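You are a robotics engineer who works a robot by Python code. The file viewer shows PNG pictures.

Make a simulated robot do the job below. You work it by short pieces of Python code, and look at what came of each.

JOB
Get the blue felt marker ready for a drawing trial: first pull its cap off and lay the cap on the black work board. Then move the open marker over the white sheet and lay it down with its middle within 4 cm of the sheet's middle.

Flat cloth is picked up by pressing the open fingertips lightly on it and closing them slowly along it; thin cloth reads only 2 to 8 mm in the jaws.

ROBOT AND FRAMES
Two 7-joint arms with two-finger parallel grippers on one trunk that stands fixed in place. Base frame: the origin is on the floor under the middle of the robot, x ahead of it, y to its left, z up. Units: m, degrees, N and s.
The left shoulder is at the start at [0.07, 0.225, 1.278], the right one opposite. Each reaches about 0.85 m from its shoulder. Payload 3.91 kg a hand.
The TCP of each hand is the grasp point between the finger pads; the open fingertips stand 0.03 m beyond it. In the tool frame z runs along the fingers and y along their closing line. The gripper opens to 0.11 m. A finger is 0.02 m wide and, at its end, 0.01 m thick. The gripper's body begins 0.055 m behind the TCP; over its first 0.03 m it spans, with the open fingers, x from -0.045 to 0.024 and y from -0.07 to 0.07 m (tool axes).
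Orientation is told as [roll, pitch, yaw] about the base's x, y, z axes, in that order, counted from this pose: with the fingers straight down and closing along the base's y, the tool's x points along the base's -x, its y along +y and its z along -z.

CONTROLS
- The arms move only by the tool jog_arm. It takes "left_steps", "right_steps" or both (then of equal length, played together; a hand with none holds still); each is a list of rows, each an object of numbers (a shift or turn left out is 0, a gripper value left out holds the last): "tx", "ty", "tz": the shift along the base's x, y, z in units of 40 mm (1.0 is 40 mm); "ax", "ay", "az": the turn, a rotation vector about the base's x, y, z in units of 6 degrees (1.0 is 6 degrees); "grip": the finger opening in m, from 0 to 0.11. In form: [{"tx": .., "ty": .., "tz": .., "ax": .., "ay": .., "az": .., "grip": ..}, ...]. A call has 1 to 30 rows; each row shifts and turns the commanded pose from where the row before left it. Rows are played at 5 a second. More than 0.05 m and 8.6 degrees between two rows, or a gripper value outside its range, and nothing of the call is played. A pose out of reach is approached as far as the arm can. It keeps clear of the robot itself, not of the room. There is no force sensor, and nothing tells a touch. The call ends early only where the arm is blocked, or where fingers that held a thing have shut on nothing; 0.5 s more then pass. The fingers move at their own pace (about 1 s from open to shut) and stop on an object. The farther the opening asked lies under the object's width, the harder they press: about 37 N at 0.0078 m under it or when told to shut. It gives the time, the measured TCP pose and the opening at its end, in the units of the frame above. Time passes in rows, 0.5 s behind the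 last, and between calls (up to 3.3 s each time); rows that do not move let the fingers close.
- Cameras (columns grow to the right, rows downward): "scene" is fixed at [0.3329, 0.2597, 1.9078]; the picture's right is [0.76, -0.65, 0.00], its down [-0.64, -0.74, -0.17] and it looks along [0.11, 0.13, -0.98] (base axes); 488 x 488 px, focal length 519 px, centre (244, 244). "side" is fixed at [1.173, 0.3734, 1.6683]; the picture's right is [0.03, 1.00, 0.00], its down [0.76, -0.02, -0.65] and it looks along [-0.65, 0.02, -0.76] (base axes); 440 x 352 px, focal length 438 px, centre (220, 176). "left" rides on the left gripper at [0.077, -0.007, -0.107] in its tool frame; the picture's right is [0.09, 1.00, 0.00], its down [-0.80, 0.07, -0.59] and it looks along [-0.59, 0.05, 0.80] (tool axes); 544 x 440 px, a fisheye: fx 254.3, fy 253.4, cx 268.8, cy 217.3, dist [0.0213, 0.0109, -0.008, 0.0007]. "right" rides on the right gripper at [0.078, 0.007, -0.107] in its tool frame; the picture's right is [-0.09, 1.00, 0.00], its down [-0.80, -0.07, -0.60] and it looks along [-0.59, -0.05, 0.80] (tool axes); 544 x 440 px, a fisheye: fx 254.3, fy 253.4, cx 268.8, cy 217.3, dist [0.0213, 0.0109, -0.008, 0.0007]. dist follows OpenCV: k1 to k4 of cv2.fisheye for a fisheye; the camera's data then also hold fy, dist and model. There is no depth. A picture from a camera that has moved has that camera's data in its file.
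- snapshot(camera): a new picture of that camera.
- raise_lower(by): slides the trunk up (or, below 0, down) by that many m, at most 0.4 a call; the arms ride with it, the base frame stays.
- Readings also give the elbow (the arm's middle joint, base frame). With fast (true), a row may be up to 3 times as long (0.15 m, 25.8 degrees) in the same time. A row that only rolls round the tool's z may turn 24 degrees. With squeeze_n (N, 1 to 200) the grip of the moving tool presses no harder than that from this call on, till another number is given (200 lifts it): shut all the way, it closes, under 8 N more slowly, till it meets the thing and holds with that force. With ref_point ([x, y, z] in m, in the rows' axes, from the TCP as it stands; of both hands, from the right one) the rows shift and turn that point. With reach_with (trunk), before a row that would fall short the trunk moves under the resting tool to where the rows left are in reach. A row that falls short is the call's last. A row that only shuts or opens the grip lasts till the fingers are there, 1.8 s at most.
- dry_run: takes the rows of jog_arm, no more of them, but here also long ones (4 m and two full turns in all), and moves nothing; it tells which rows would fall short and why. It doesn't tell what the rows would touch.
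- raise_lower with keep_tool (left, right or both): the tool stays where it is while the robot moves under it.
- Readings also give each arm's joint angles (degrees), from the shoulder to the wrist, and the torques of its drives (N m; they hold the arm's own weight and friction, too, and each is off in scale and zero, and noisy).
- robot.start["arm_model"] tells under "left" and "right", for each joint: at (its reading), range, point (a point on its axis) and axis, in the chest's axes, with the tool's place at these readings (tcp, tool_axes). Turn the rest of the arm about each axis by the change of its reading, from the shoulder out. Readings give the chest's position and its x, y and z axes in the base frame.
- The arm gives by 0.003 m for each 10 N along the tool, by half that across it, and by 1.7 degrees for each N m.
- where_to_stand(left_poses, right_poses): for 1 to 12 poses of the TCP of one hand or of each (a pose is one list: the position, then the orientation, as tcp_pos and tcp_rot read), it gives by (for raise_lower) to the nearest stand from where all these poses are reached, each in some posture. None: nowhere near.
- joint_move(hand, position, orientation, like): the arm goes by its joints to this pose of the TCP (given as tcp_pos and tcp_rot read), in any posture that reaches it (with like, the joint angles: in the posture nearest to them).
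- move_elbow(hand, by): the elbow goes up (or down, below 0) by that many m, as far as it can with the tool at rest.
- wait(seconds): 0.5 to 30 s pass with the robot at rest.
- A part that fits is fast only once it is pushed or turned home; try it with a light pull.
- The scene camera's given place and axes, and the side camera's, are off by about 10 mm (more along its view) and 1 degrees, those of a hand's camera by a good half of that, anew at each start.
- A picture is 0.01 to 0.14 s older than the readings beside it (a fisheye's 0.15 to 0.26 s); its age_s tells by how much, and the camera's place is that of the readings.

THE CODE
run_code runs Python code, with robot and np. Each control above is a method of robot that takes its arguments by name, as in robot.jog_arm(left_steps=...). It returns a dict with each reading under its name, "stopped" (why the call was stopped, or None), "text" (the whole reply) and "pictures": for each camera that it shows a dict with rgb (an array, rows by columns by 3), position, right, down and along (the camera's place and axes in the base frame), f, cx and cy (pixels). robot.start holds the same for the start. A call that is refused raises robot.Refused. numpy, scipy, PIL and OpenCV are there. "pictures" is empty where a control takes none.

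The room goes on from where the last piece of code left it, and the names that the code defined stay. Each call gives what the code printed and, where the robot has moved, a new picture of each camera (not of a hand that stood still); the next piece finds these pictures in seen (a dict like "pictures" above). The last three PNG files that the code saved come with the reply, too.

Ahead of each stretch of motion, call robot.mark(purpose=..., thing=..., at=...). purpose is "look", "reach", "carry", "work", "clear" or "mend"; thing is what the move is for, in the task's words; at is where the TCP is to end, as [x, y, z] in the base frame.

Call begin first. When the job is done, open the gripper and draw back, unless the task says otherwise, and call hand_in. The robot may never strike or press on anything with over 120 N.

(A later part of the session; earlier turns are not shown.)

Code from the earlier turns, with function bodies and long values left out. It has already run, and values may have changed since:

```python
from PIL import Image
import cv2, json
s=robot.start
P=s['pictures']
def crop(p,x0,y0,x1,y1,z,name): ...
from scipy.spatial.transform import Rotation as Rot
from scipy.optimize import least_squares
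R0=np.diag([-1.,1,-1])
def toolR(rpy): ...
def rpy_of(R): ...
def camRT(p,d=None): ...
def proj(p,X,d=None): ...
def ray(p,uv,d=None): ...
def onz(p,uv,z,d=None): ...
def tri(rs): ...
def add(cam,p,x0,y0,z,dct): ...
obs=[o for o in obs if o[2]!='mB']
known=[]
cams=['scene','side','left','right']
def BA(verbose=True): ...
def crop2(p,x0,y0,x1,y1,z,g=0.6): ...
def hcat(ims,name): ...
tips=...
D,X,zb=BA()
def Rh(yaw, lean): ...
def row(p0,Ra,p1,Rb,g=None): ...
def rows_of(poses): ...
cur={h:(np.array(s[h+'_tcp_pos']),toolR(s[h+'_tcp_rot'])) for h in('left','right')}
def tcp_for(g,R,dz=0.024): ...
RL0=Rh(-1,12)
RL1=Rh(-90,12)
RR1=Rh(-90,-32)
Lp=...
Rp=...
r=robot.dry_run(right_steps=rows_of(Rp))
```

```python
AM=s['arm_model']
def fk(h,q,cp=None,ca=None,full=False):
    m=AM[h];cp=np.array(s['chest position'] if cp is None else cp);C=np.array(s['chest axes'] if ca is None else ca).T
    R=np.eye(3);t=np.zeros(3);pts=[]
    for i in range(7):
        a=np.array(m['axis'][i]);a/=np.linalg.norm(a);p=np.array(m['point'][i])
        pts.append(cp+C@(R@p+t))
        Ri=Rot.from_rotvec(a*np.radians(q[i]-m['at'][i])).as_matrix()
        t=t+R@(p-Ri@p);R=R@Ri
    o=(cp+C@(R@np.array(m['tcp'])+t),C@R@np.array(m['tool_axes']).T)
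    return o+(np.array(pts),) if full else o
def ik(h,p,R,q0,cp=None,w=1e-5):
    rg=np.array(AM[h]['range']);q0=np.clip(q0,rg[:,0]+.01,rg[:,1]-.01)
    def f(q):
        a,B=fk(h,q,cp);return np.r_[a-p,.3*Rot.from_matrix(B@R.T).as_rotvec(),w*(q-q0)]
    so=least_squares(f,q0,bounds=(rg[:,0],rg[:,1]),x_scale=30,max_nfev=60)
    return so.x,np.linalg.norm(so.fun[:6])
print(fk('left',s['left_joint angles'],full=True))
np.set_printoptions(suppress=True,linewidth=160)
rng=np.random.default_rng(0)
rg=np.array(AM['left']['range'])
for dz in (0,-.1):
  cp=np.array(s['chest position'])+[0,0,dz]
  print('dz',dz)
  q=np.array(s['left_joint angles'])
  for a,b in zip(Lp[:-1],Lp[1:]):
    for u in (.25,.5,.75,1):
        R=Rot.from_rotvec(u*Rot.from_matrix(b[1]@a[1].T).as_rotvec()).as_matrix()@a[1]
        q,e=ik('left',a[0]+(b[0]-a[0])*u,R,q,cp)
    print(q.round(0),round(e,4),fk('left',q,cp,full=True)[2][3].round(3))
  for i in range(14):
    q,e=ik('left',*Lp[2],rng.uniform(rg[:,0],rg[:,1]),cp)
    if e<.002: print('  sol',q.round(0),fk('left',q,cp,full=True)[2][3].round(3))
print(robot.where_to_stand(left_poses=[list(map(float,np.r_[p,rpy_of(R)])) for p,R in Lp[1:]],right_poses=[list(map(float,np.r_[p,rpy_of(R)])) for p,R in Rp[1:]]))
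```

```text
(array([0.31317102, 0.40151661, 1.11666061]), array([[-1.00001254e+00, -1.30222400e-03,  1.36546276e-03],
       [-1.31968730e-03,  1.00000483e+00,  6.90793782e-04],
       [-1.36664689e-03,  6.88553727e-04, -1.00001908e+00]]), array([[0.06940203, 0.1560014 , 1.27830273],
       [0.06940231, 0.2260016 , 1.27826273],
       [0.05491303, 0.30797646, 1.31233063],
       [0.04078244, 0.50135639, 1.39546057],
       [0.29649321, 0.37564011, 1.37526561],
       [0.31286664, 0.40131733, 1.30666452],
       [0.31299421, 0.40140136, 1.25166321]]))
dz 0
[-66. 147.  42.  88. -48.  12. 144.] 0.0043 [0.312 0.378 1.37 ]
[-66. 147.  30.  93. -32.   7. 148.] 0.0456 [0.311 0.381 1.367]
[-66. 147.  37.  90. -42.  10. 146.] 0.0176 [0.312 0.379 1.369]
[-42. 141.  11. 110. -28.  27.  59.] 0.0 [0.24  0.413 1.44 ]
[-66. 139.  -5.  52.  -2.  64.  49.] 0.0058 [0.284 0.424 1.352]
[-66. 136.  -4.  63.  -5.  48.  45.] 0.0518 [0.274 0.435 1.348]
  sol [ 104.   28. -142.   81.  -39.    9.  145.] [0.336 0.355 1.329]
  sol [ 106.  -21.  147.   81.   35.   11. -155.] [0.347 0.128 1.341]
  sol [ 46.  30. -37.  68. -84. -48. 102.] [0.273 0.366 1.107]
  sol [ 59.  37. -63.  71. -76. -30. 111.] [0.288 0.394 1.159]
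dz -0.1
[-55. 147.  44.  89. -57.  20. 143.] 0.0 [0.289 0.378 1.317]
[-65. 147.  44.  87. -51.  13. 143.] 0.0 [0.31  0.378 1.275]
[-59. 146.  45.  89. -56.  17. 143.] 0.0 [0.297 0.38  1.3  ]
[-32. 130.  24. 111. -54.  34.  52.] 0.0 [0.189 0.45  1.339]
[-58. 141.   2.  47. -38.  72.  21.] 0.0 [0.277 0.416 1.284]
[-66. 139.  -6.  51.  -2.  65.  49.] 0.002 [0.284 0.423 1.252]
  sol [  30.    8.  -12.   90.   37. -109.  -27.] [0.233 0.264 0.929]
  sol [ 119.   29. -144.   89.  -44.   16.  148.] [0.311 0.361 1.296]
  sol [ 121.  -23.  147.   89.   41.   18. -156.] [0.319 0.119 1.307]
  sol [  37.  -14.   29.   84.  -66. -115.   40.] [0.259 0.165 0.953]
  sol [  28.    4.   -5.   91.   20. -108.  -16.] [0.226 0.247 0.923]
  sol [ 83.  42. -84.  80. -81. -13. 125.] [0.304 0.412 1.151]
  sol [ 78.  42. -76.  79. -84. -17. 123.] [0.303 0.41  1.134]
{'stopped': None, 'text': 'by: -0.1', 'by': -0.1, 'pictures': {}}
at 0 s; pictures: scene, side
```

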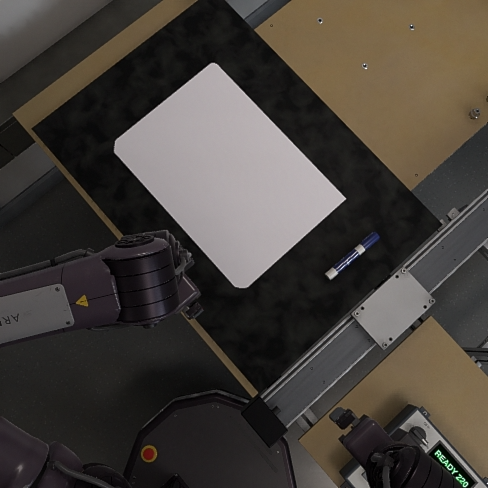

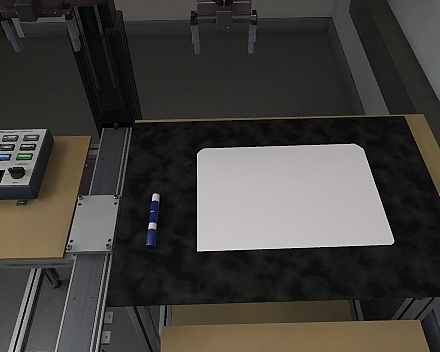

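```python
def follow(h,q,poses,cp=None):
    for a,b in zip(poses[:-1],poses[1:]):
        for u in (.25,.5,.75,1):
            R=Rot.from_rotvec(u*Rot.from_matrix(b[1]@a[1].T).as_rotvec()).as_matrix()@a[1]
            q,e=ik(h,a[0]+(b[0]-a[0])*u,R,q,cp)
        F=fk(h,q,cp,full=True)[2]
        print(b[0].round(3),q.round(0),round(e,4),'elb',F[3].round(3),'w5',F[4].round(3),'w6',F[5].round(3))
    return q
RL2=Rh(-25,12)
hov=(tcp_for(np.array([.592,.239,.867])-RL0[:,2]*.07,RL0),RL0)
Lp=[hov,(tcp_for([.592,.24,.867],RL0),RL0),(tcp_for([.592,.24,.92],RL0),RL0),(tcp_for([.45,.28,.96],RL1),RL1),(tcp_for([.53,.55,.96],RL2),RL2),(tcp_for([.53,.55,.867],RL2),RL2)]
for like in ([85,45,-95,80,-70,-8,130],[100,42,-115,80,-60,0,135]):
    qh,e=ik('left',*hov,np.array(like,float));print('hover',qh.round(0),e)
    q0=np.array(s['left_joint angles'])
    for u in np.linspace(0,1,9):
        a,B,F=fk('left',q0+(qh-q0)*u,full=True);print('   ',a.round(3),rpy_of(B).round(0),F[3].round(3))
    follow('left',qh,Lp)
print('right');follow('right',np.array(s['right_joint angles']),Rp)
```

```text
hover [ 86.  44. -96.  84. -72.  -9. 129.] 1.3737796904499812e-07
    [0.313 0.402 1.117] [ 0. -0.  0.] [0.041 0.501 1.395]
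    [0.341 0.4   1.09 ] [-7. -3.  5.] [0.048 0.517 1.35 ]
    [0.372 0.39  1.06 ] [-13.  -4.   9.] [0.068 0.525 1.307]
    [0.405 0.368 1.03 ] [-17.  -4.  10.] [0.098 0.525 1.271]
    [0.438 0.339 1.002] [-19.  -4.  10.] [0.136 0.517 1.245]
    [0.47  0.307 0.98 ] [-18.  -4.   9.] [0.179 0.502 1.231]
    [0.502 0.276 0.963] [-15.  -5.   6.] [0.222 0.48  1.229]
    [0.535 0.252 0.955] [-9. -8.  3.] [0.264 0.452 1.24 ]
    [0.572 0.239 0.959] [ -0. -12.  -1.] [0.299 0.419 1.261]
[0.587 0.24  0.89 ] [ 80.  39. -99.  75. -63. -10. 124.] 0.0 elb [0.31  0.4   1.233] w5 [0.54  0.252 1.15 ] w6 [0.547 0.241 1.076]
[0.587 0.24  0.943] [ 85.  41. -97.  79. -70.  -9. 126.] 0.0 elb [0.307 0.409 1.255] w5 [0.539 0.25  1.203] w6 [0.547 0.241 1.129]
[0.45  0.285 0.983] [  94.   66. -102.  105.  -74.    9.   39.] 0.0 elb [0.21  0.492 1.284] w5 [0.443 0.331 1.244] w6 [0.45  0.324 1.169]
[0.525 0.552 0.983] [  93.   68. -102.   59.  -72.   12.   59.] 0.0 elb [0.201 0.496 1.28 ] w5 [0.477 0.559 1.243] w6 [0.49  0.569 1.169]
[0.525 0.552 0.89 ] [  80.   63. -104.   54.  -58.   16.   60.] 0.0 elb [0.219 0.485 1.247] w5 [0.478 0.555 1.149] w6 [0.49  0.569 1.076]
hover [  99.   41. -116.   87.  -62.   -0.  135.] 2.1716780143867002e-07
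    [0.313 0.402 1.117] [ 0. -0.  0.] [0.041 0.501 1.395]
    [0.34  0.393 1.085] [-9. -2.  6.] [0.047 0.518 1.347]
    [0.37  0.372 1.052] [-17.  -3.   9.] [0.068 0.526 1.303]
    [0.403 0.34  1.021] [-22.  -2.  10.] [0.102 0.525 1.268]
    [0.434 0.302 0.993] [-24.  -1.  10.] [0.145 0.515 1.246]
    [0.464 0.265 0.971] [-23.  -1.   8.] [0.192 0.498 1.24 ]
    [0.494 0.238 0.955] [-18.  -3.   5.] [0.237 0.474 1.249]
    [0.529 0.229 0.949] [-11.  -6.   2.] [0.276 0.444 1.273]
    [0.572 0.239 0.959] [ -0. -12.  -1.] [0.306 0.41  1.308]
[0.587 0.24  0.89 ] [  91.   36. -118.   78.  -54.   -1.  132.] 0.0 elb [0.322 0.389 1.274] w5 [0.533 0.242 1.15 ] w6 [0.547 0.241 1.076]
[0.587 0.24  0.943] [  97.   39. -116.   82.  -60.    0.  133.] 0.0 elb [0.315 0.399 1.3  ] w5 [0.532 0.241 1.203] w6 [0.547 0.241 1.129]
[0.45  0.285 0.983] [ 115.   62. -129.  107.  -63.   15.   43.] 0.0 elb [0.216 0.483 1.333] w5 [0.436 0.325 1.243] w6 [0.45  0.324 1.169]
[0.525 0.552 0.983] [ 109.   65. -130.   63.  -62.   22.   66.] 0.0 elb [0.205 0.492 1.312] w5 [0.476 0.547 1.24 ] w6 [0.49  0.569 1.169]
[0.525 0.552 0.89 ] [  94.   61. -129.   58.  -47.   24.   71.] 0.0 elb [0.227 0.482 1.276] w5 [0.473 0.544 1.145] w6 [0.49  0.569 1.076]
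right
[0.45  0.137 1.04 ] [ 93.  14. -97.  93. -52.   8. -98.] 0.0 elb [ 0.365 -0.276  1.294] w5 [ 0.439 -0.002  1.265] w6 [0.45  0.037 1.201]
[0.45  0.187 0.98 ] [  88.    3. -101.   82.  -47.    5. -100.] 0.0 elb [ 0.37  -0.222  1.261] w5 [0.443 0.048 1.205] w6 [0.45  0.087 1.141]
[0.45  0.137 0.98 ] [  88.   13. -101.   90.  -47.    5. -102.] 0.0 elb [ 0.366 -0.271  1.264] w5 [ 0.444 -0.002  1.205] w6 [0.45  0.037 1.141]
[0.45  0.197 0.889] [  78.   -2. -107.   72.  -40.    3. -107.] 0.0 elb [ 0.361 -0.197  1.212] w5 [0.446 0.058 1.115] w6 [0.45  0.097 1.05 ]
at 0 s; pictures: none, as the robot has not moved
```

```python
hov=(tcp_for(np.array([.592,.239,.867])-RL0[:,2]*.085,RL0),RL0)
qh,e=ik('left',*hov,np.array([95,43,-108,83,-65,-3,133.]));print(qh,e,hov[0])
fl=lambda a:[float(x) for x in a]
robot.mark(purpose='reach',thing='blue felt marker',at=fl(tcp_for([.592,.239,.867],RL0,0.0222)))
r=robot.joint_move(hand='left',position=fl(hov[0]),orientation=fl(rpy_of(RL0)),like=fl(qh))
print(r['text'])
```

```text
[  96.30709495   43.28248285 -107.99200429   87.56780153  -67.80917726   -3.07744469  133.33186129] 1.7215059944965725e-07 [0.56934108 0.23939551 0.97361809]
time_s: 3.7
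left_tcp_pos: [0.5691, 0.2399, 0.9736]
left_tcp_rot: [-0.1, -11.9, -0.8]
left_gripper_width: 0.1099
left_joint angles: [93.7, 44.6, -103.5, 88.5, -70.5, -5.4, 133.0]
left_joint torques: [16.44, -0.18, 8.61, -0.46, 0.38, -0.18, -0.07]
left_elbow: [0.3002, 0.4235, 1.2881]
right_tcp_pos: [0.3734, 0.0354, 1.1682]
right_tcp_rot: [-0.2, 0.1, 0.0]
right_gripper_width: 0.1102
right_joint angles: [132.7, 8.9, -103.1, 106.4, -71.3, 38.5, -170.9]
right_joint torques: [13.81, 5.63, 4.71, -4.76, -0.05, -0.06, 0.1]
right_elbow: [0.2931, -0.2523, 1.4781]
trunk travel left (down, up): [-0.773, 0.167]
chest position: [0.0054, 0.0006, 1.2779]
chest axes: [[1.0, 0.0, -0.0043], [0.0, 1.0, -0.0013], [0.0043, 0.0013, 1.0]]
at 4 s; pictures: scene, left, side
```

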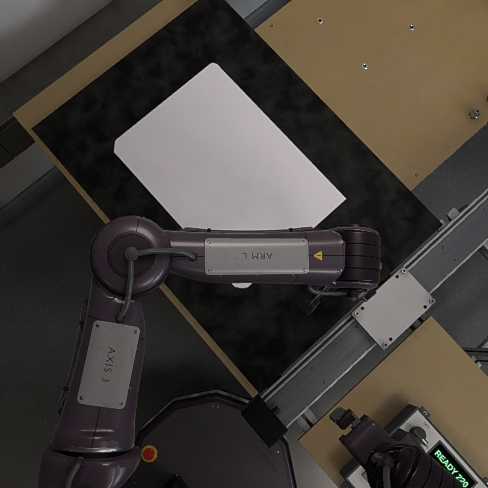

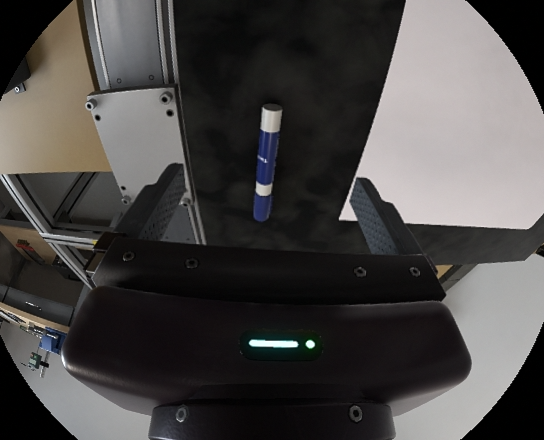

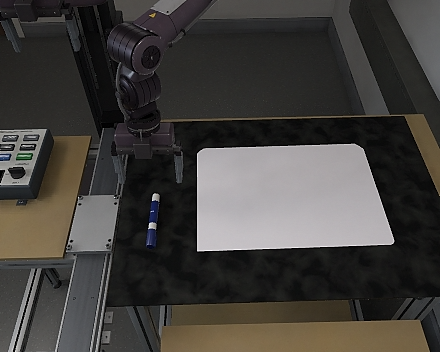

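```python
S1=dict(seen);r1=r
crop2(S1['left'],235,95,305,230,9,.7).save('a.png')
crop2(S1['left'],70,60,370,240,5,.8).save('b.png')
crop2(S1['side'],90,10,230,200,6,.7).save('c.png')
for n in('mT','mC','sFR','cNL','cNR','cFL','cFR','sFL'):print(n,proj(S1['left'],X[n],D['left']).round(1))
```

```text
mT [274.6 101.2]
mC [263.2 214.8]
sFR [340.5 217.5]
cNL [167.   92.2]
cNR [92.7 97.6]
cFL [186.2 199.6]
cFR [125.5 195.9]
sFL [531.1 227. ]
at 4 s; pictures: a.png, b.png, c.png
```

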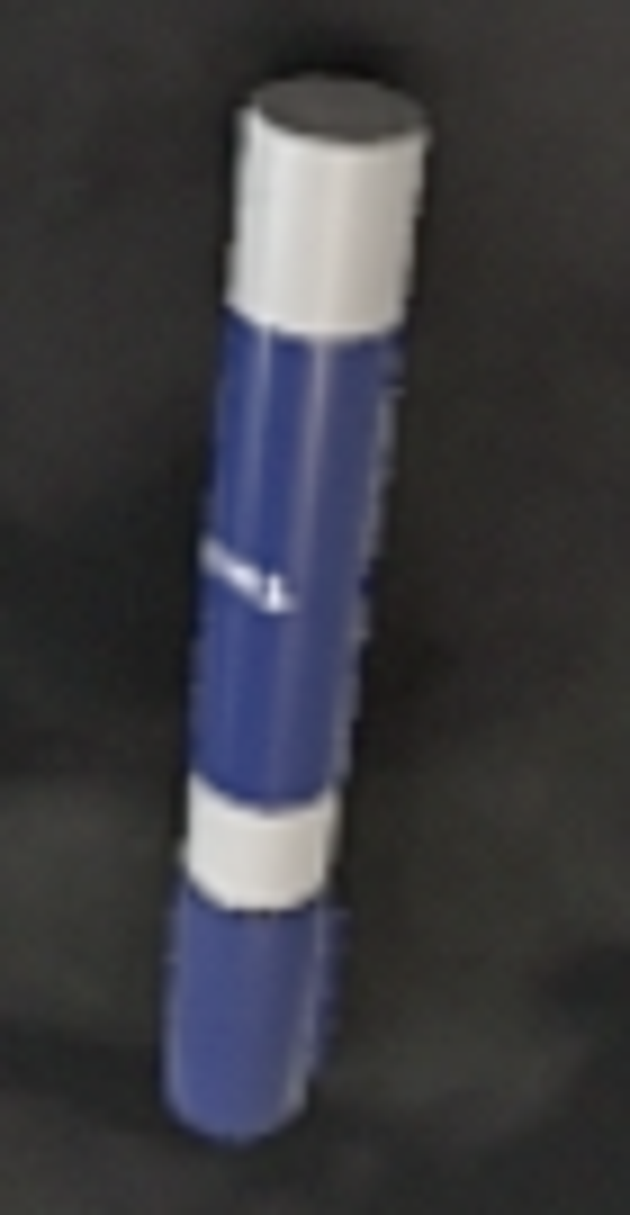

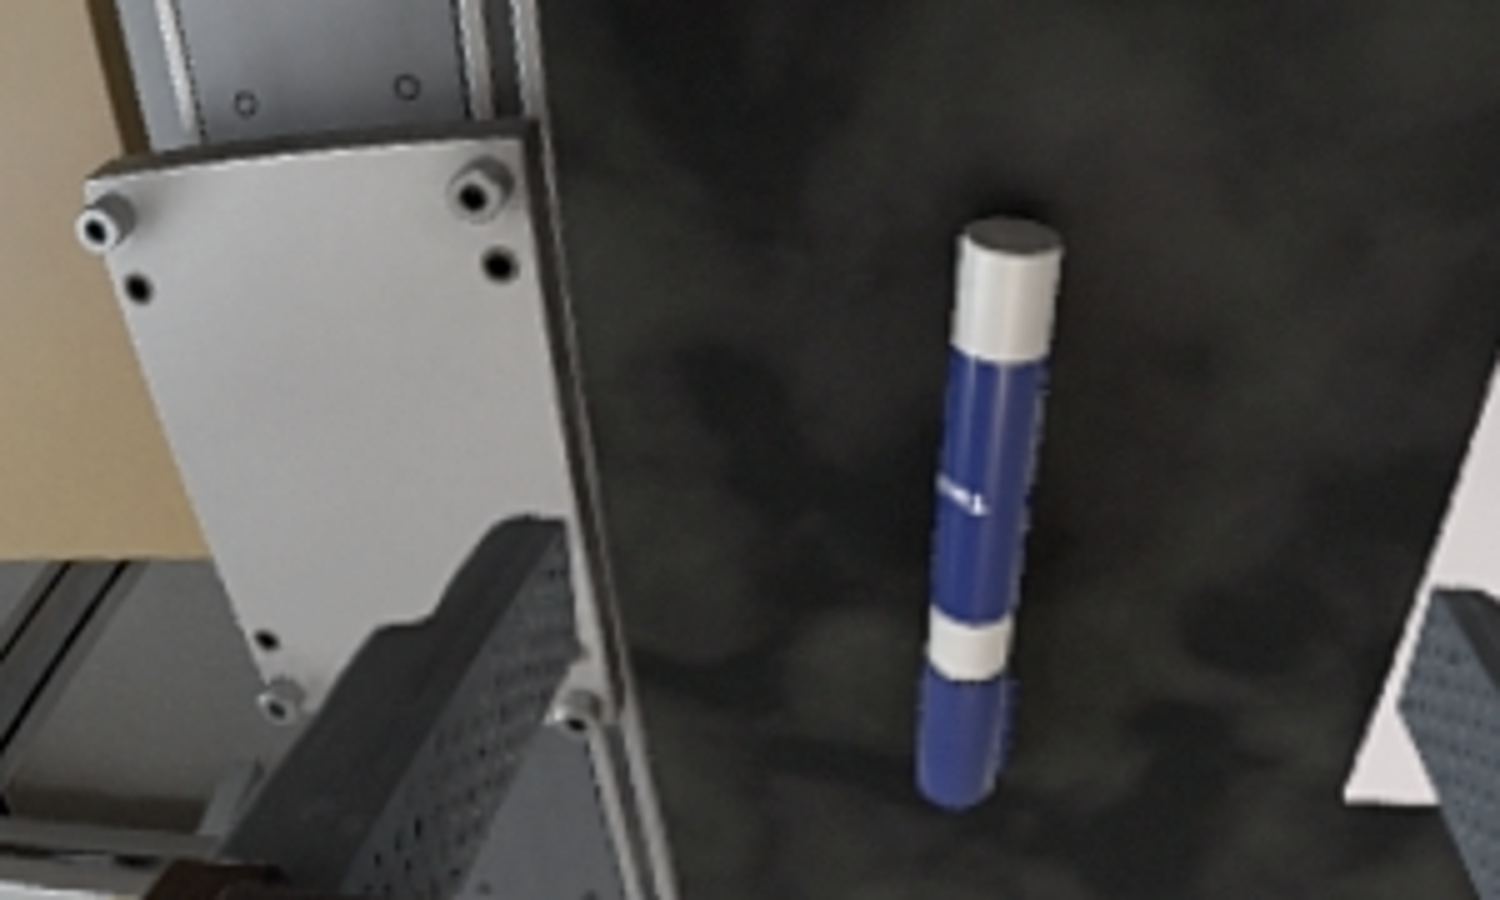

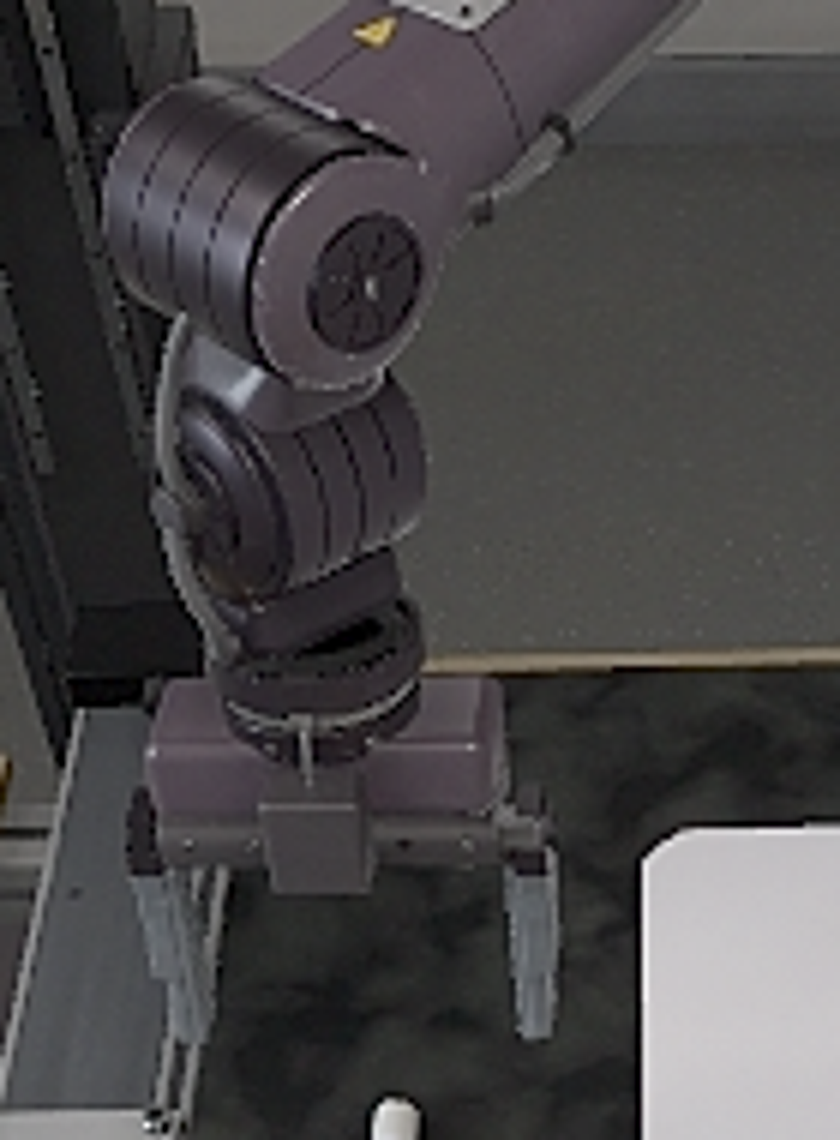

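```python
sn=robot.snapshot(camera='left');print(sn['text'])
p2=sn['pictures']['left'];print(p2['position'],S1['left']['position'],p2['along'],S1['left']['along'])
g=lambda p:cv2.cvtColor(p['rgb'],cv2.COLOR_RGB2GRAY).astype(np.float32)
print(cv2.phaseCorrelate(g(p2)[60:230,200:330],g(S1['left'])[60:230,200:330]))
add('left',S1['left'],70,60,5,dict(cNL=(472,197),cNR=(96,230),cFL=(575,714),cFR=(276,706),sFR=(1345,802)))
add('left',S1['left'],235,95,9,dict(mT=(337,110)))
R=toolR(r1['left_tcp_rot']);t=np.array(r1['left_tcp_pos'])
for sg,uv in zip((-1,1),[(190,1043),(536,1039)]): known.append(('side',S1['side'],t+R@np.array([-0.009,sg*0.06,0.03]),np.array([90,10])+np.array(uv)/6,.7))
for i in range(4):
    h='left' if i<2 else 'right';R=toolR(s[h+'_tcp_rot']);t=np.array(s[h+'_tcp_pos'])
    uv=[(987,274),(1253,269),(92,262),(386,258)][i]
    known[i]=('side',P['side'],t+R@np.array([-0.009,(-1,1)[i%2]*0.06,0.03]),np.array(uv)/5,.7)
D,X,zb=BA()
for c,p,k,uv in obs:
    e=proj(p,X[k],D[c])-uv
    if np.linalg.norm(e)>.9:print(c,k,e.round(1))
for c,p,Y,uv,sg in known:print(c,(proj(p,Y,D[c])-uv).round(1))
for nm,uv in dict(tail=(337,110),tl=(241,125),tr=(428,140),bl=(188,830),br=(334,840),cl=(165,1050),cr=(325,1060)).items():
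    print(nm,onz(S1['left'],(235+uv[0]/9,95+uv[1]/9),zb+.009,D['left']).round(4))
```

```text
taken
[0.4723 0.2335 1.0613] [0.4723 0.2335 1.0613] [ 0.7445  0.0431 -0.6663] [ 0.7445  0.0431 -0.6663]
((0.48025592666773775, -0.00546391688159531), 0.9836839317196191)
cost 50.03167536201219 100 zb 0.8600550612683658 0.0011516248596999646
scene [-1.3 -7.4  0.2] [0.51 0.96 0.34]
side [ 6.3 -3.9  0.9] [-1.06 -0.56  0.28]
left [-0.6  2.7 -3.3] [-0.63 -0.36  0.38]
right [  2.6 -12.    2. ] [-1.27 -0.41 -0.09]
bNL [0.3032 0.8879 0.8597] [1.5 2.3 1.3]
cFL [0.6856 0.1444 0.8632] [1.1 0.7 1.3]
cFR [0.6858 0.0623 0.8636] [1.1 0.9 1.3]
cNL [0.5551 0.1449 0.8632] [0.8 0.7 1.4]
cNR [0.5542 0.0633 0.8625] [0.8 0.9 1.3]
hL [0.4154 0.1249 0.8389] [0.9 0.9 1.7]
hR [0.4152 0.0883 0.839 ] [0.9 0.9 1.7]
mC [0.6949 0.2367 0.8726] [1.3 1.  2.3]
mT [0.5591 0.2385 0.8695] [0.8 0.5 1.5]
sFL [0.6957 0.7508 0.8604] [1.5 1.8 1.3]
sFR [0.7035 0.3332 0.8606] [1.1 0.8 1.2]
sNL1 [0.4022 0.7316 0.8598] [1.3 1.7 1.3]
sNL2 [0.4204 0.7502 0.86  ] [1.3 1.8 1.3]
sNR1 [0.4238 0.3307 0.8598] [0.9 0.8 1.2]
sNR2 [0.4059 0.3476 0.86  ] [0.9 0.8 1.2]
wNL [0.2927 0.9437 0.8549] [1.6 2.8 2.3]
scene sNR1 [-1.2  0.4]
right sFL [-1.  -0.6]
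right cFR [0.9 0.5]
right cNR [-0.3  1.1]
left cNR [-0.6  0.8]
left cNR [ 0.4 -1.2]
side [ 0.4 -0.5]
side [ 0.4 -0.6]
side [0.8 0.1]
side [ 0.  -0.2]
left [0.2 1.1]
left [0.5 0.8]
left [-1.  -0.4]
left [-0.4 -0.4]
right [-0.2 -0.1]
right [ 0.1 -0.1]
right [-0.  0.]
right [-0.1 -0.9]
side [ 1.3 -0.3]
side [ 0.2 -0.4]
tail [0.5593 0.2384 0.8691]
tl [0.5614 0.2297 0.8691]
tr [0.5617 0.2469 0.8691]
bl [0.6498 0.2277 0.8691]
br [0.6501 0.2446 0.8691]
cl [0.6879 0.2258 0.8691]
cr [0.6882 0.2463 0.8691]
at 4 s; pictures: none, as the robot has not moved
```

```python
def slerp(Ra,Rb,u): return Rot.from_rotvec(u*Rot.from_matrix(Rb@Ra.T).as_rotvec()).as_matrix()@Ra
def ease(n): 
    u=np.linspace(0,1,n+1);return u*u*(3-2*u)
def bez(pts,u):
    pts=[np.array(p,float) for p in pts]
    while len(pts)>1: pts=[a+(b-a)*u for a,b in zip(pts[:-1],pts[1:])]
    return pts[0]
def path(a,b,n,via=(),g=None):
    return [(bez([a[0],*via,b[0]],u),slerp(a[1],b[1],u),g) for u in ease(n)]
def pose(r,h): return np.array(r[h+'_tcp_pos']),toolR(r[h+'_tcp_rot'])
cmd={'left':hov,'right':cur['right']}
gp=(np.array([.597,.2377,.8935]),RL0)
r2=robot.jog_arm(left_steps=rows_of(path(cmd['left'],gp,8,g=.042)));cmd['left']=gp
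print(r2['text'])
```

```text
time_s: 5.6
left_tcp_pos: [0.5966, 0.2375, 0.8934]
left_tcp_rot: [-0.2, -12.0, -1.0]
left_gripper_width: 0.0422
left_joint angles: [84.7, 37.8, -106.4, 75.2, -60.0, -6.4, 126.7]
left_joint torques: [16.94, 0.35, 7.44, -0.23, 0.49, -0.22, -0.07]
left_elbow: [0.315, 0.395, 1.2529]
right_tcp_pos: [0.3733, 0.0355, 1.1681]
right_tcp_rot: [-0.2, 0.1, 0.0]
right_gripper_width: 0.1102
right_joint angles: [132.3, 8.8, -103.3, 106.6, -71.0, 38.0, -170.7]
right_joint torques: [14.23, 5.18, 4.63, -5.1, -0.12, -0.02, 0.04]
right_elbow: [0.295, -0.2529, 1.477]
left joints allow a turn about the tool's z of: [320.0, -50.0]
trunk travel left (down, up): [-0.773, 0.167]
chest position: [0.0063, 0.0003, 1.2822]
chest axes: [[1.0, 0.0, -0.0045], [0.0, 1.0, -0.0013], [0.0045, 0.0013, 1.0]]
at 6 s; pictures: scene, left, side
```

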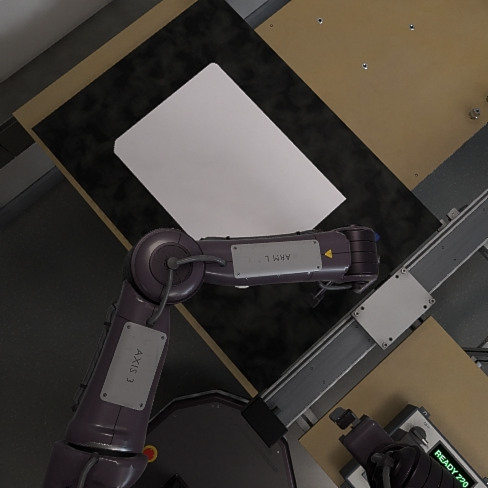

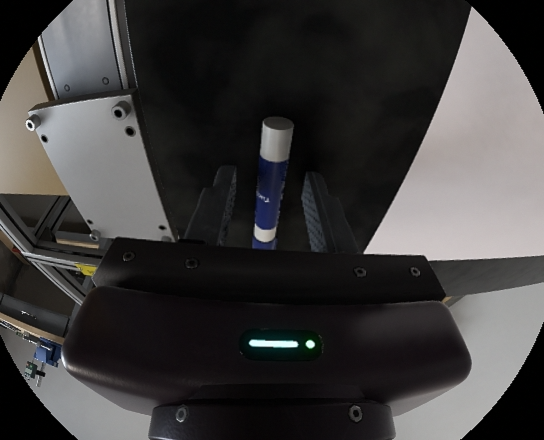

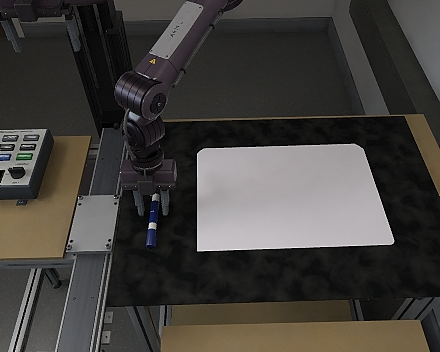

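```python
S2=dict(seen)
crop2(S2['left'],200,105,340,260,8,.55).save('a.png')
crop2(S2['left'],10,60,190,260,6,.8).save('b.png')
crop2(S2['side'],115,175,195,255,12,.55).save('c.png')
for n in('mT','cNL','cNR','cFL','cFR'):print(n,proj(S2['left'],X[n],D['left']).round(1))
```

```text
mT [279.3 123.2]
cNL [114.6 112.9]
cNR [ 26.6 124.4]
cFL [163.7 245.2]
cFR [ 92.  238.6]
at 6 s; pictures: a.png, b.png, c.png
```

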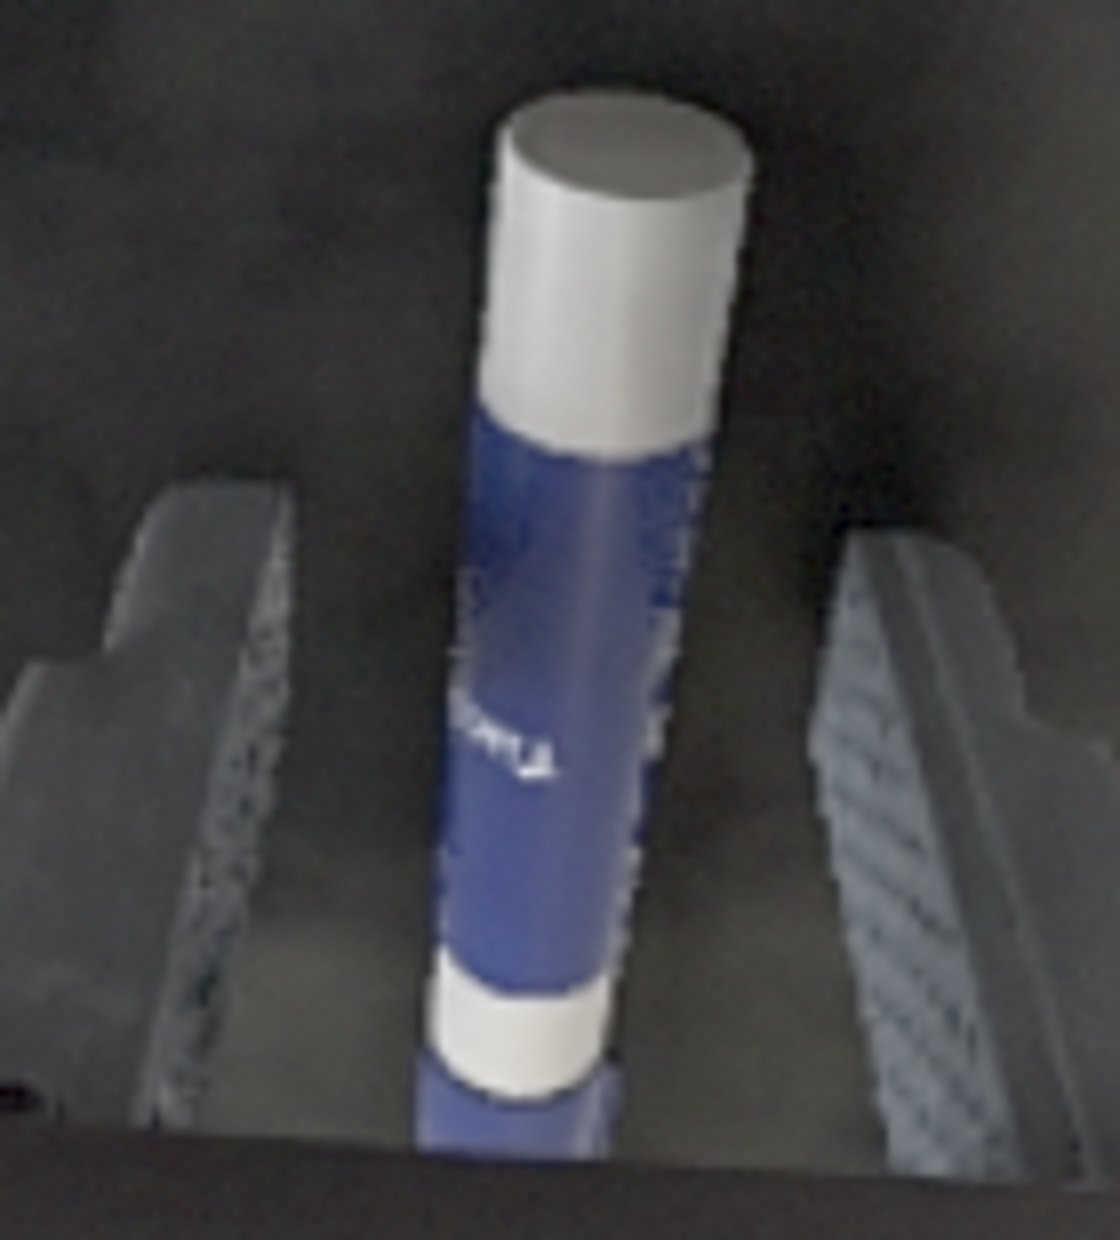

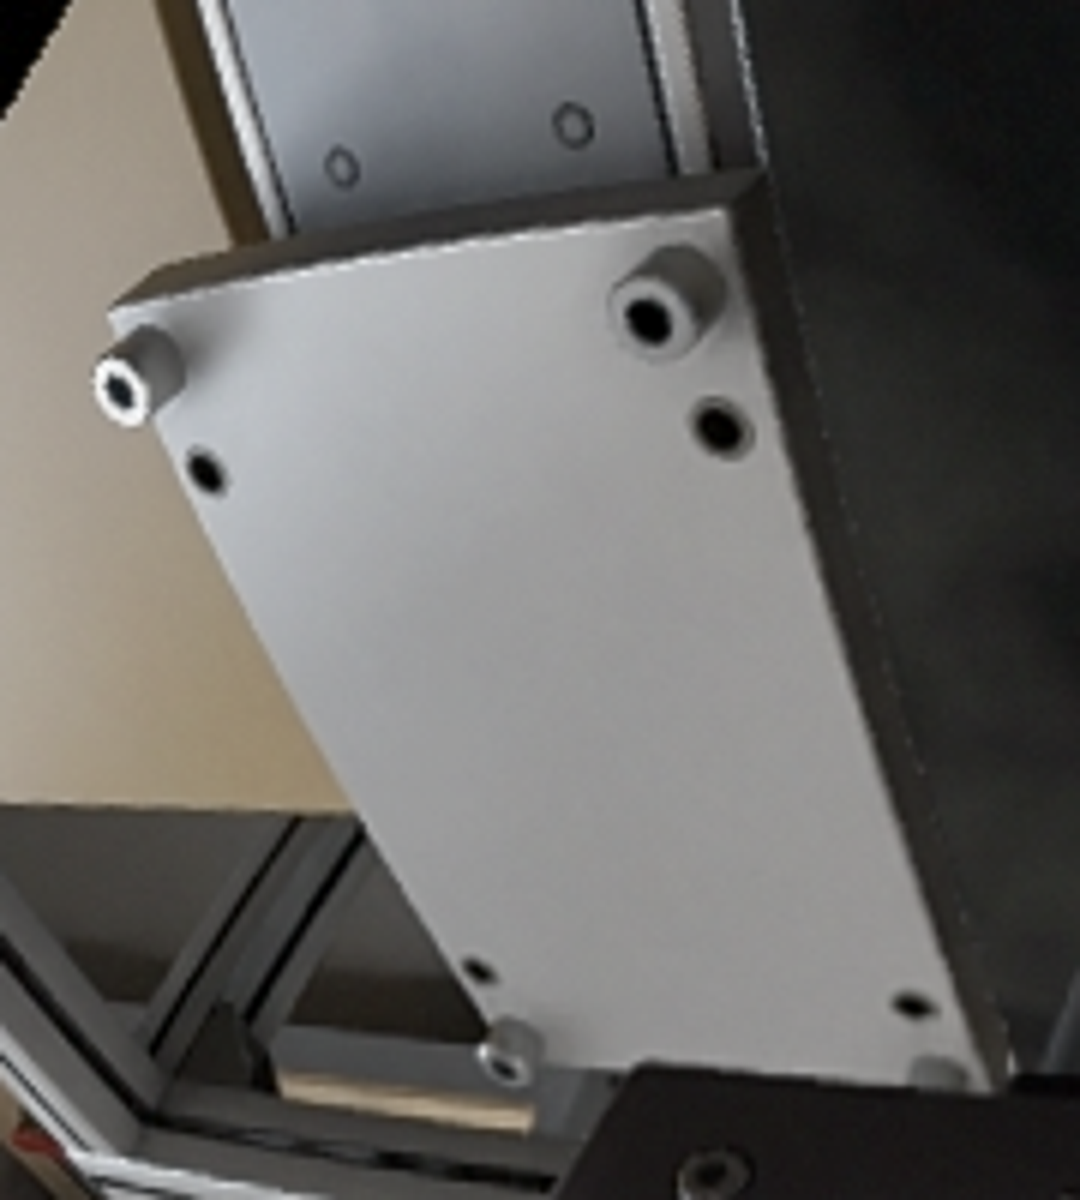

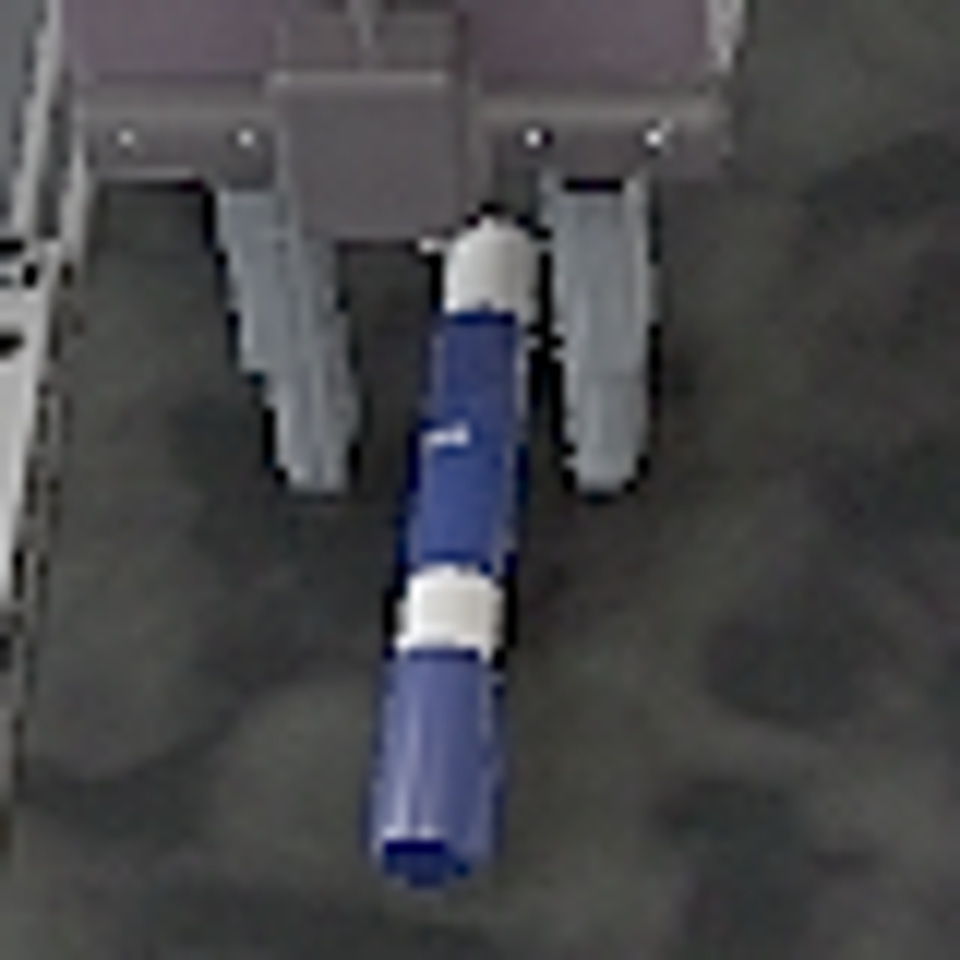

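```python
add('left',S2['left'],10,60,6,dict(cNL=(648,318),cNR=(119,390),cFR=(503,1060)))
add('left',S2['left'],200,105,8,dict(mT=(629,145)))
t,R=pose(r2,'left')
for sg,uv in zip((-1,1),[(315,492),(605,492)]): known.append(('side',S2['side'],t+R@np.array([-0.009,sg*0.0255,0.03]),np.array([115,175])+np.array(uv)/12,.5))
for (x,y),uv in zip([(.0092,-.0211),(.0092,.0211),(-.0092,.0211)],[(292,484),(851,530),(810,738)]): known.append(('left',S2['left'],t+R@np.array([x,y,.03]),np.array([200,105])+np.array(uv)/8,.7))
D,X,zb=BA()
for c,p,k,uv in obs:
    e=proj(p,X[k],D[c])-uv
    if np.linalg.norm(e)>.9:print(c,k,e.round(1))
for c,p,Y,uv,sg in known:print(c,(proj(p,Y,D[c])-uv).round(1))
for nm,uv in dict(tl=(503,135),tr=(755,160),bl=(432,1000),br=(612,1010),cl=(416,1080),cr=(624,1090)).items():
    print(nm,onz(S2['left'],(200+uv[0]/8,105+uv[1]/8),X['mT'][2],D['left']).round(4))
```

```text
cost 72.0740105921062 118 zb 0.8601407722016349 0.0009592233595952552
scene [-0.7 -7.4 -0.8] [0.52 0.89 0.29]
side [ 6.5 -5.   0.4] [-1.11 -0.53  0.18]
left [-0.4  2.7 -4. ] [-0.61 -0.29  0.39]
right [  2.5 -11.8   1.9] [-1.2  -0.38 -0.09]
bNL [0.3022 0.889  0.8599] [1.4 2.  1.2]
cFL [0.6856 0.1447 0.8628] [1.  0.7 1.1]
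cFR [0.6863 0.0625 0.8615] [0.9 0.7 0.9]
cNL [0.5558 0.1453 0.8612] [0.6 0.6 1. ]
cNR [0.5551 0.0633 0.8608] [0.6 0.8 0.9]
hL [0.4153 0.1251 0.8383] [0.8 0.8 1.5]
hR [0.415  0.0885 0.8383] [0.8 0.8 1.6]
mC [0.6949 0.2373 0.8724] [1.1 1.  2.2]
mT [0.5589 0.2386 0.8689] [0.7 0.3 1.3]
sFL [0.6952 0.7519 0.8606] [1.4 1.5 1.1]
sFR [0.7034 0.334  0.8607] [1.  0.7 1. ]
sNL1 [0.4015 0.7325 0.86  ] [1.2 1.5 1.1]
sNL2 [0.4197 0.7512 0.8601] [1.2 1.5 1.1]
sNR1 [0.4235 0.3312 0.8598] [0.8 0.8 1. ]
sNR2 [0.4055 0.348  0.86  ] [0.8 0.8 1.1]
wNL [0.2917 0.9444 0.8557] [1.5 2.6 2.2]
scene sNR1 [-1.2  0.4]
scene cNR [ 0.9 -0.3]
right sFL [-0.9 -0.6]
right cNR [-0.4  1.3]
left cNL [ 1.3 -0.2]
left cNR [ 1.6 -0.8]
left cFR [ 0.7 -1.1]
left cNR [-1.1 -0.5]
left cFR [-0.7  0.7]
side [ 0.4 -0.4]
side [ 0.3 -0.4]
side [ 0.9 -0.1]
side [ 0.  -0.3]
left [0.  1.5]
left [0.3 1. ]
left [-1.9 -0.1]
left [-1.2 -0.2]
right [-0.2 -0.1]
right [ 0.1 -0. ]
right [-0.  0.]
right [-0.1 -0.9]
side [ 1.1 -0.4]
side [-0.1 -0.3]
side [ 0.9 -0.6]
side [-0.3 -0.7]
left [1.2 0.6]
left [-0.2 -0.2]
left [ 0.6 -1.3]
tl [0.5588 0.2305 0.8689]
tr [0.5593 0.2465 0.8689]
bl [0.6474 0.2276 0.8689]
br [0.6475 0.2444 0.8689]
cl [0.6603 0.2262 0.8689]
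cr [0.6602 0.2467 0.8689]
at 6 s; pictures: none, as the robot has not moved
```

```python
gp2=(gp[0]+[0,0,-.0009],RL0)
r3=robot.jog_arm(left_steps=[row(*gp,*gp2,.03),dict(grip=0.0)]);cmd['left']=gp2
print(r3['text'])
```

```text
time_s: 6.8
left_tcp_pos: [0.5962, 0.2385, 0.8929]
left_tcp_rot: [-0.4, -12.0, -1.0]
left_gripper_width: 0.015
left_joint angles: [84.6, 37.8, -106.4, 75.1, -59.9, -6.3, 126.5]
left_joint torques: [17.02, 0.45, 7.66, -0.46, 0.45, -0.11, -0.13]
left_elbow: [0.315, 0.395, 1.2529]
right_tcp_pos: [0.3734, 0.0354, 1.1682]
right_tcp_rot: [-0.2, 0.1, 0.0]
right_gripper_width: 0.1102
right_joint angles: [132.3, 8.8, -103.3, 106.6, -71.0, 38.0, -170.7]
right_joint torques: [13.81, 4.7, 4.62, -5.13, -0.03, -0.06, 0.1]
right_elbow: [0.295, -0.2529, 1.477]
left joints allow a turn about the tool's z of: [320.0, -50.0]
trunk travel left (down, up): [-0.773, 0.167]
chest position: [0.0061, 0.0003, 1.2823]
chest axes: [[1.0, 0.0, -0.0043], [0.0, 1.0, -0.0012], [0.0043, 0.0012, 1.0]]
at 7 s; pictures: scene, left, side
```

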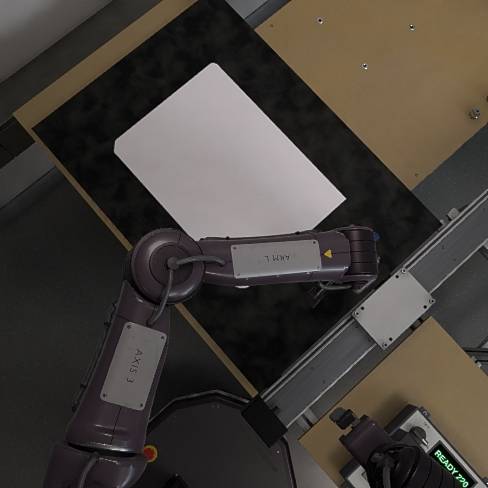

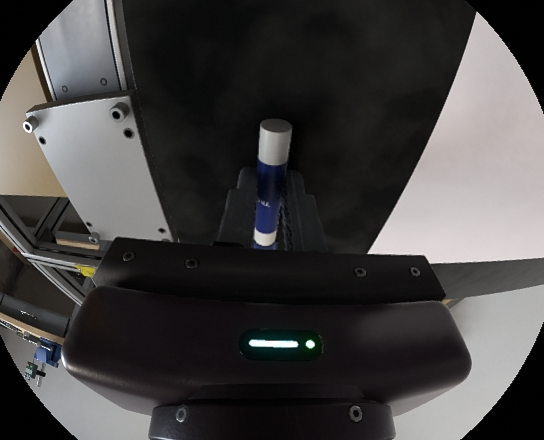

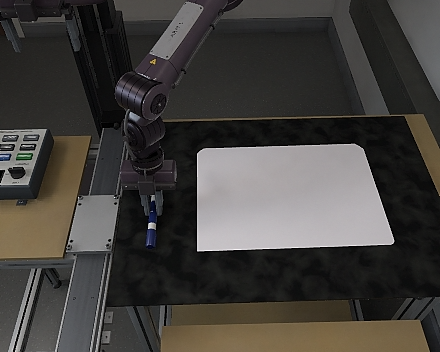

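```python
S3=dict(seen)
crop2(S3['left'],200,105,340,260,6,.55).save('a.png')
tL,RLm=pose(r3,'left')
zc=.8688
# marker points in the left tool frame
mk={k:RLm.T@(np.array(v)-tL) for k,v in dict(tail=[.559,.2390,zc],grip=[.6013,.2383,zc],cap0=[.655,.2374,zc+.0008],capc=[.676,.237,zc+.001],end=[.695,.2367,zc+.001]).items()}
print(mk)
G=np.array([.54,.27,.95])
LH=(G-RL1@mk['grip'],RL1)
capc=LH[0]+RL1@mk['capc'];print(LH[0],capc)
RR1=Rh(-90,-30)
dzR=0.0255
RG=(tcp_for(capc,RR1,dzR),RR1);RPre=(RG[0]-RR1[:,2]*.06,RR1)
RPull=(RG[0]+[0,-.055,0],RR1)
RPl=(tcp_for([.42,.235,.870],RR1,dzR),RR1)
Ls=[cmd['left'],(cmd['left'][0]+[0,0,.04],RL0),LH,LH,LH,LH,LH,LH]
Rs=[cmd['right'],cmd['right'],RPre,RG,RPull,(RPull[0]+[-.1,0,0],RR1),(RPl[0]+[0,0,.03],RR1),RPl]
print(robot.dry_run(left_steps=rows_of(Ls),right_steps=rows_of(Rs))['text'])
follow('left',np.array(r3['left_joint angles']),Ls[:3]);follow('right',np.array(r3['right_joint angles']),Rs)
n=20
LP=path(cmd['left'],LH,n,via=[cmd['left'][0]+[0,0,.075]])
us=ease(n);ur=np.clip((np.linspace(0,1,n+1)-.12)/.88,0,1);ur=ur*ur*(3-2*ur)
LP=[(p,slerp(RL0,RL1,u),None) for (p,_,_),u in zip(LP,ur)]
RP=path(cmd['right'],RPre,n,via=[RPre[0]-RR1[:,2]*.10],g=.05)
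print(max(np.linalg.norm([w['ax'],w['ay'],w['az']])*6 for w in rows_of(LP)+rows_of(RP)))
print(robot.dry_run(left_steps=rows_of(LP),right_steps=rows_of(RP))['text'])
```

```text
{'tail': array([ 0.04140076, -0.00003873,  0.01583906]), 'grip': array([0.00001946, 0.00006102, 0.02463445]), 'cap0': array([-0.05268075,  0.00017084,  0.03501784]), 'capc': array([-0.07326714,  0.00016653,  0.03918927]), 'end': array([-0.09185423,  0.00022575,  0.04313976])}
[0.53993898 0.27510275 0.97410017] [0.54010551 0.19528877 0.95100037]
every row is in reach
[0.597 0.238 0.933] [  89.   38. -105.   77.  -65.   -5.  128.] 0.0 elb [0.317 0.397 1.268] w5 [0.546 0.243 1.192] w6 [0.557 0.238 1.118]
[0.54  0.275 0.974] [ 102.   48. -118.   83.  -65.   20.   37.] 0.0 elb [0.282 0.436 1.316] w5 [0.524 0.309 1.233] w6 [0.54  0.315 1.16 ]
[0.373 0.036 1.168] [ 132.    8. -104.  105.  -71.   39. -172.] 0.0 elb [ 0.294 -0.247  1.477] w5 [0.328 0.03  1.417] w6 [0.374 0.036 1.358]
[0.54  0.153 1.025] [  93.    2.  -99.   65.  -55.   18. -111.] 0.0 elb [ 0.37  -0.213  1.289] w5 [0.518 0.029 1.255] w6 [0.54  0.058 1.19 ]
[0.54  0.183 0.973] [  87.   -6. -103.   55.  -51.   18. -112.] 0.0 elb [ 0.366 -0.175  1.26 ] w5 [0.519 0.059 1.204] w6 [0.54  0.088 1.138]
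[0.54  0.128 0.973] [  88.    5. -102.   67.  -50.   16. -113.] 0.0 elb [ 0.37  -0.231  1.263] w5 [0.521 0.004 1.204] w6 [0.54  0.033 1.138]
[0.44  0.128 0.973] [  86.   14. -100.   92.  -50.    2. -102.] 0.0 elb [ 0.365 -0.276  1.256] w5 [ 0.437 -0.004  1.203] w6 [0.44  0.033 1.138]
[0.42  0.222 0.922] [  80.   -5. -103.   75.  -46.   -1. -102.] 0.0 elb [ 0.362 -0.181  1.223] w5 [0.421 0.09  1.151] w6 [0.42  0.127 1.087]
[0.42  0.222 0.892] [  77.   -6. -105.   72.  -43.   -1. -104.] 0.0 elb [ 0.358 -0.175  1.208] w5 [0.421 0.089 1.121] w6 [0.42  0.127 1.057]
7.568249319120971
every row is in reach
at 7 s; pictures: scene, side, a.png
```

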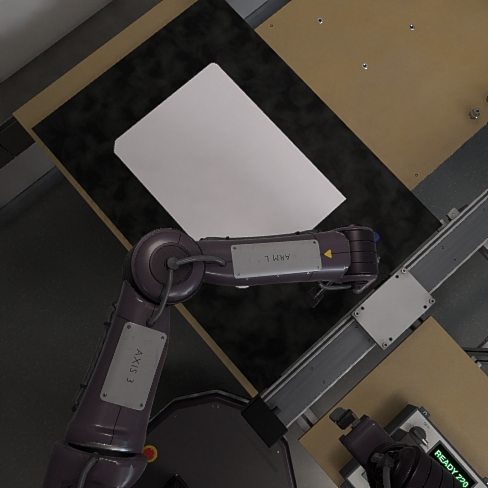

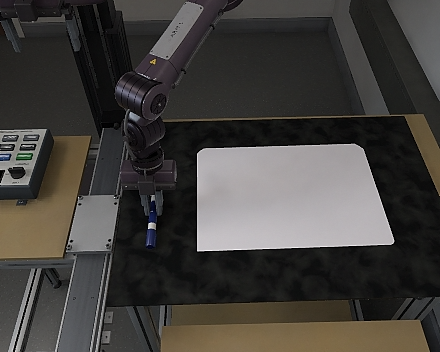

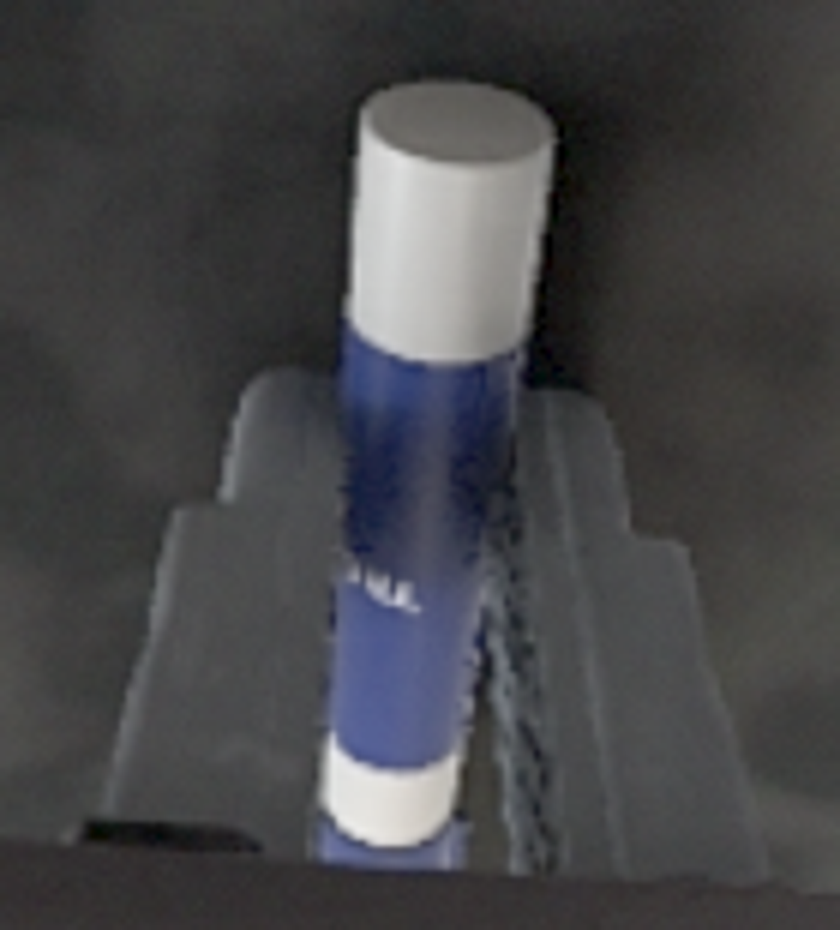

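```python
robot.mark(purpose='reach',thing="blue felt marker's cap",at=fl(RG[0]))
r4=robot.jog_arm(left_steps=rows_of(LP),right_steps=rows_of(RP));cmd['left']=LH;cmd['right']=RPre
print(r4['text'],LH[0],rpy_of(RL1),RPre[0],rpy_of(RR1))
```

```text
time_s: 11.9
left_tcp_pos: [0.5389, 0.2749, 0.9738]
left_tcp_rot: [-0.1, -12.3, -89.7]
left_gripper_width: 0.015
left_joint angles: [104.3, 48.4, -120.0, 85.3, -63.7, 20.5, 38.6]
left_joint torques: [15.49, -2.15, 7.69, -1.96, 0.43, 0.15, -0.08]
left_elbow: [0.2805, 0.4376, 1.3205]
right_tcp_pos: [0.5397, 0.1497, 1.0245]
right_tcp_rot: [-0.1, 29.8, -90.0]
right_gripper_width: 0.0499
right_joint angles: [93.7, 3.1, -100.0, 68.2, -53.7, 18.0, -108.4]
right_joint torques: [19.99, 0.49, 6.59, 0.27, 1.13, -0.03, 0.09]
right_elbow: [0.3728, -0.2191, 1.2966]
left joints allow a turn about the tool's z of: [220.0, -140.0]
right joints allow a turn about the tool's z of: [300.0, -100.0]
trunk travel left (down, up): [-0.773, 0.167]
chest position: [0.0064, 0.0025, 1.2773]
chest axes: [[1.0, 0.0, -0.0049], [0.0, 1.0, -0.0017], [0.0049, 0.0017, 1.0]] [0.53993898 0.27510275 0.97410017] [  0. -12. -90.] [0.54010551 0.15253877 1.02504555] [  0.  30. -90.]
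at 12 s; pictures: scene, right, left, side
```

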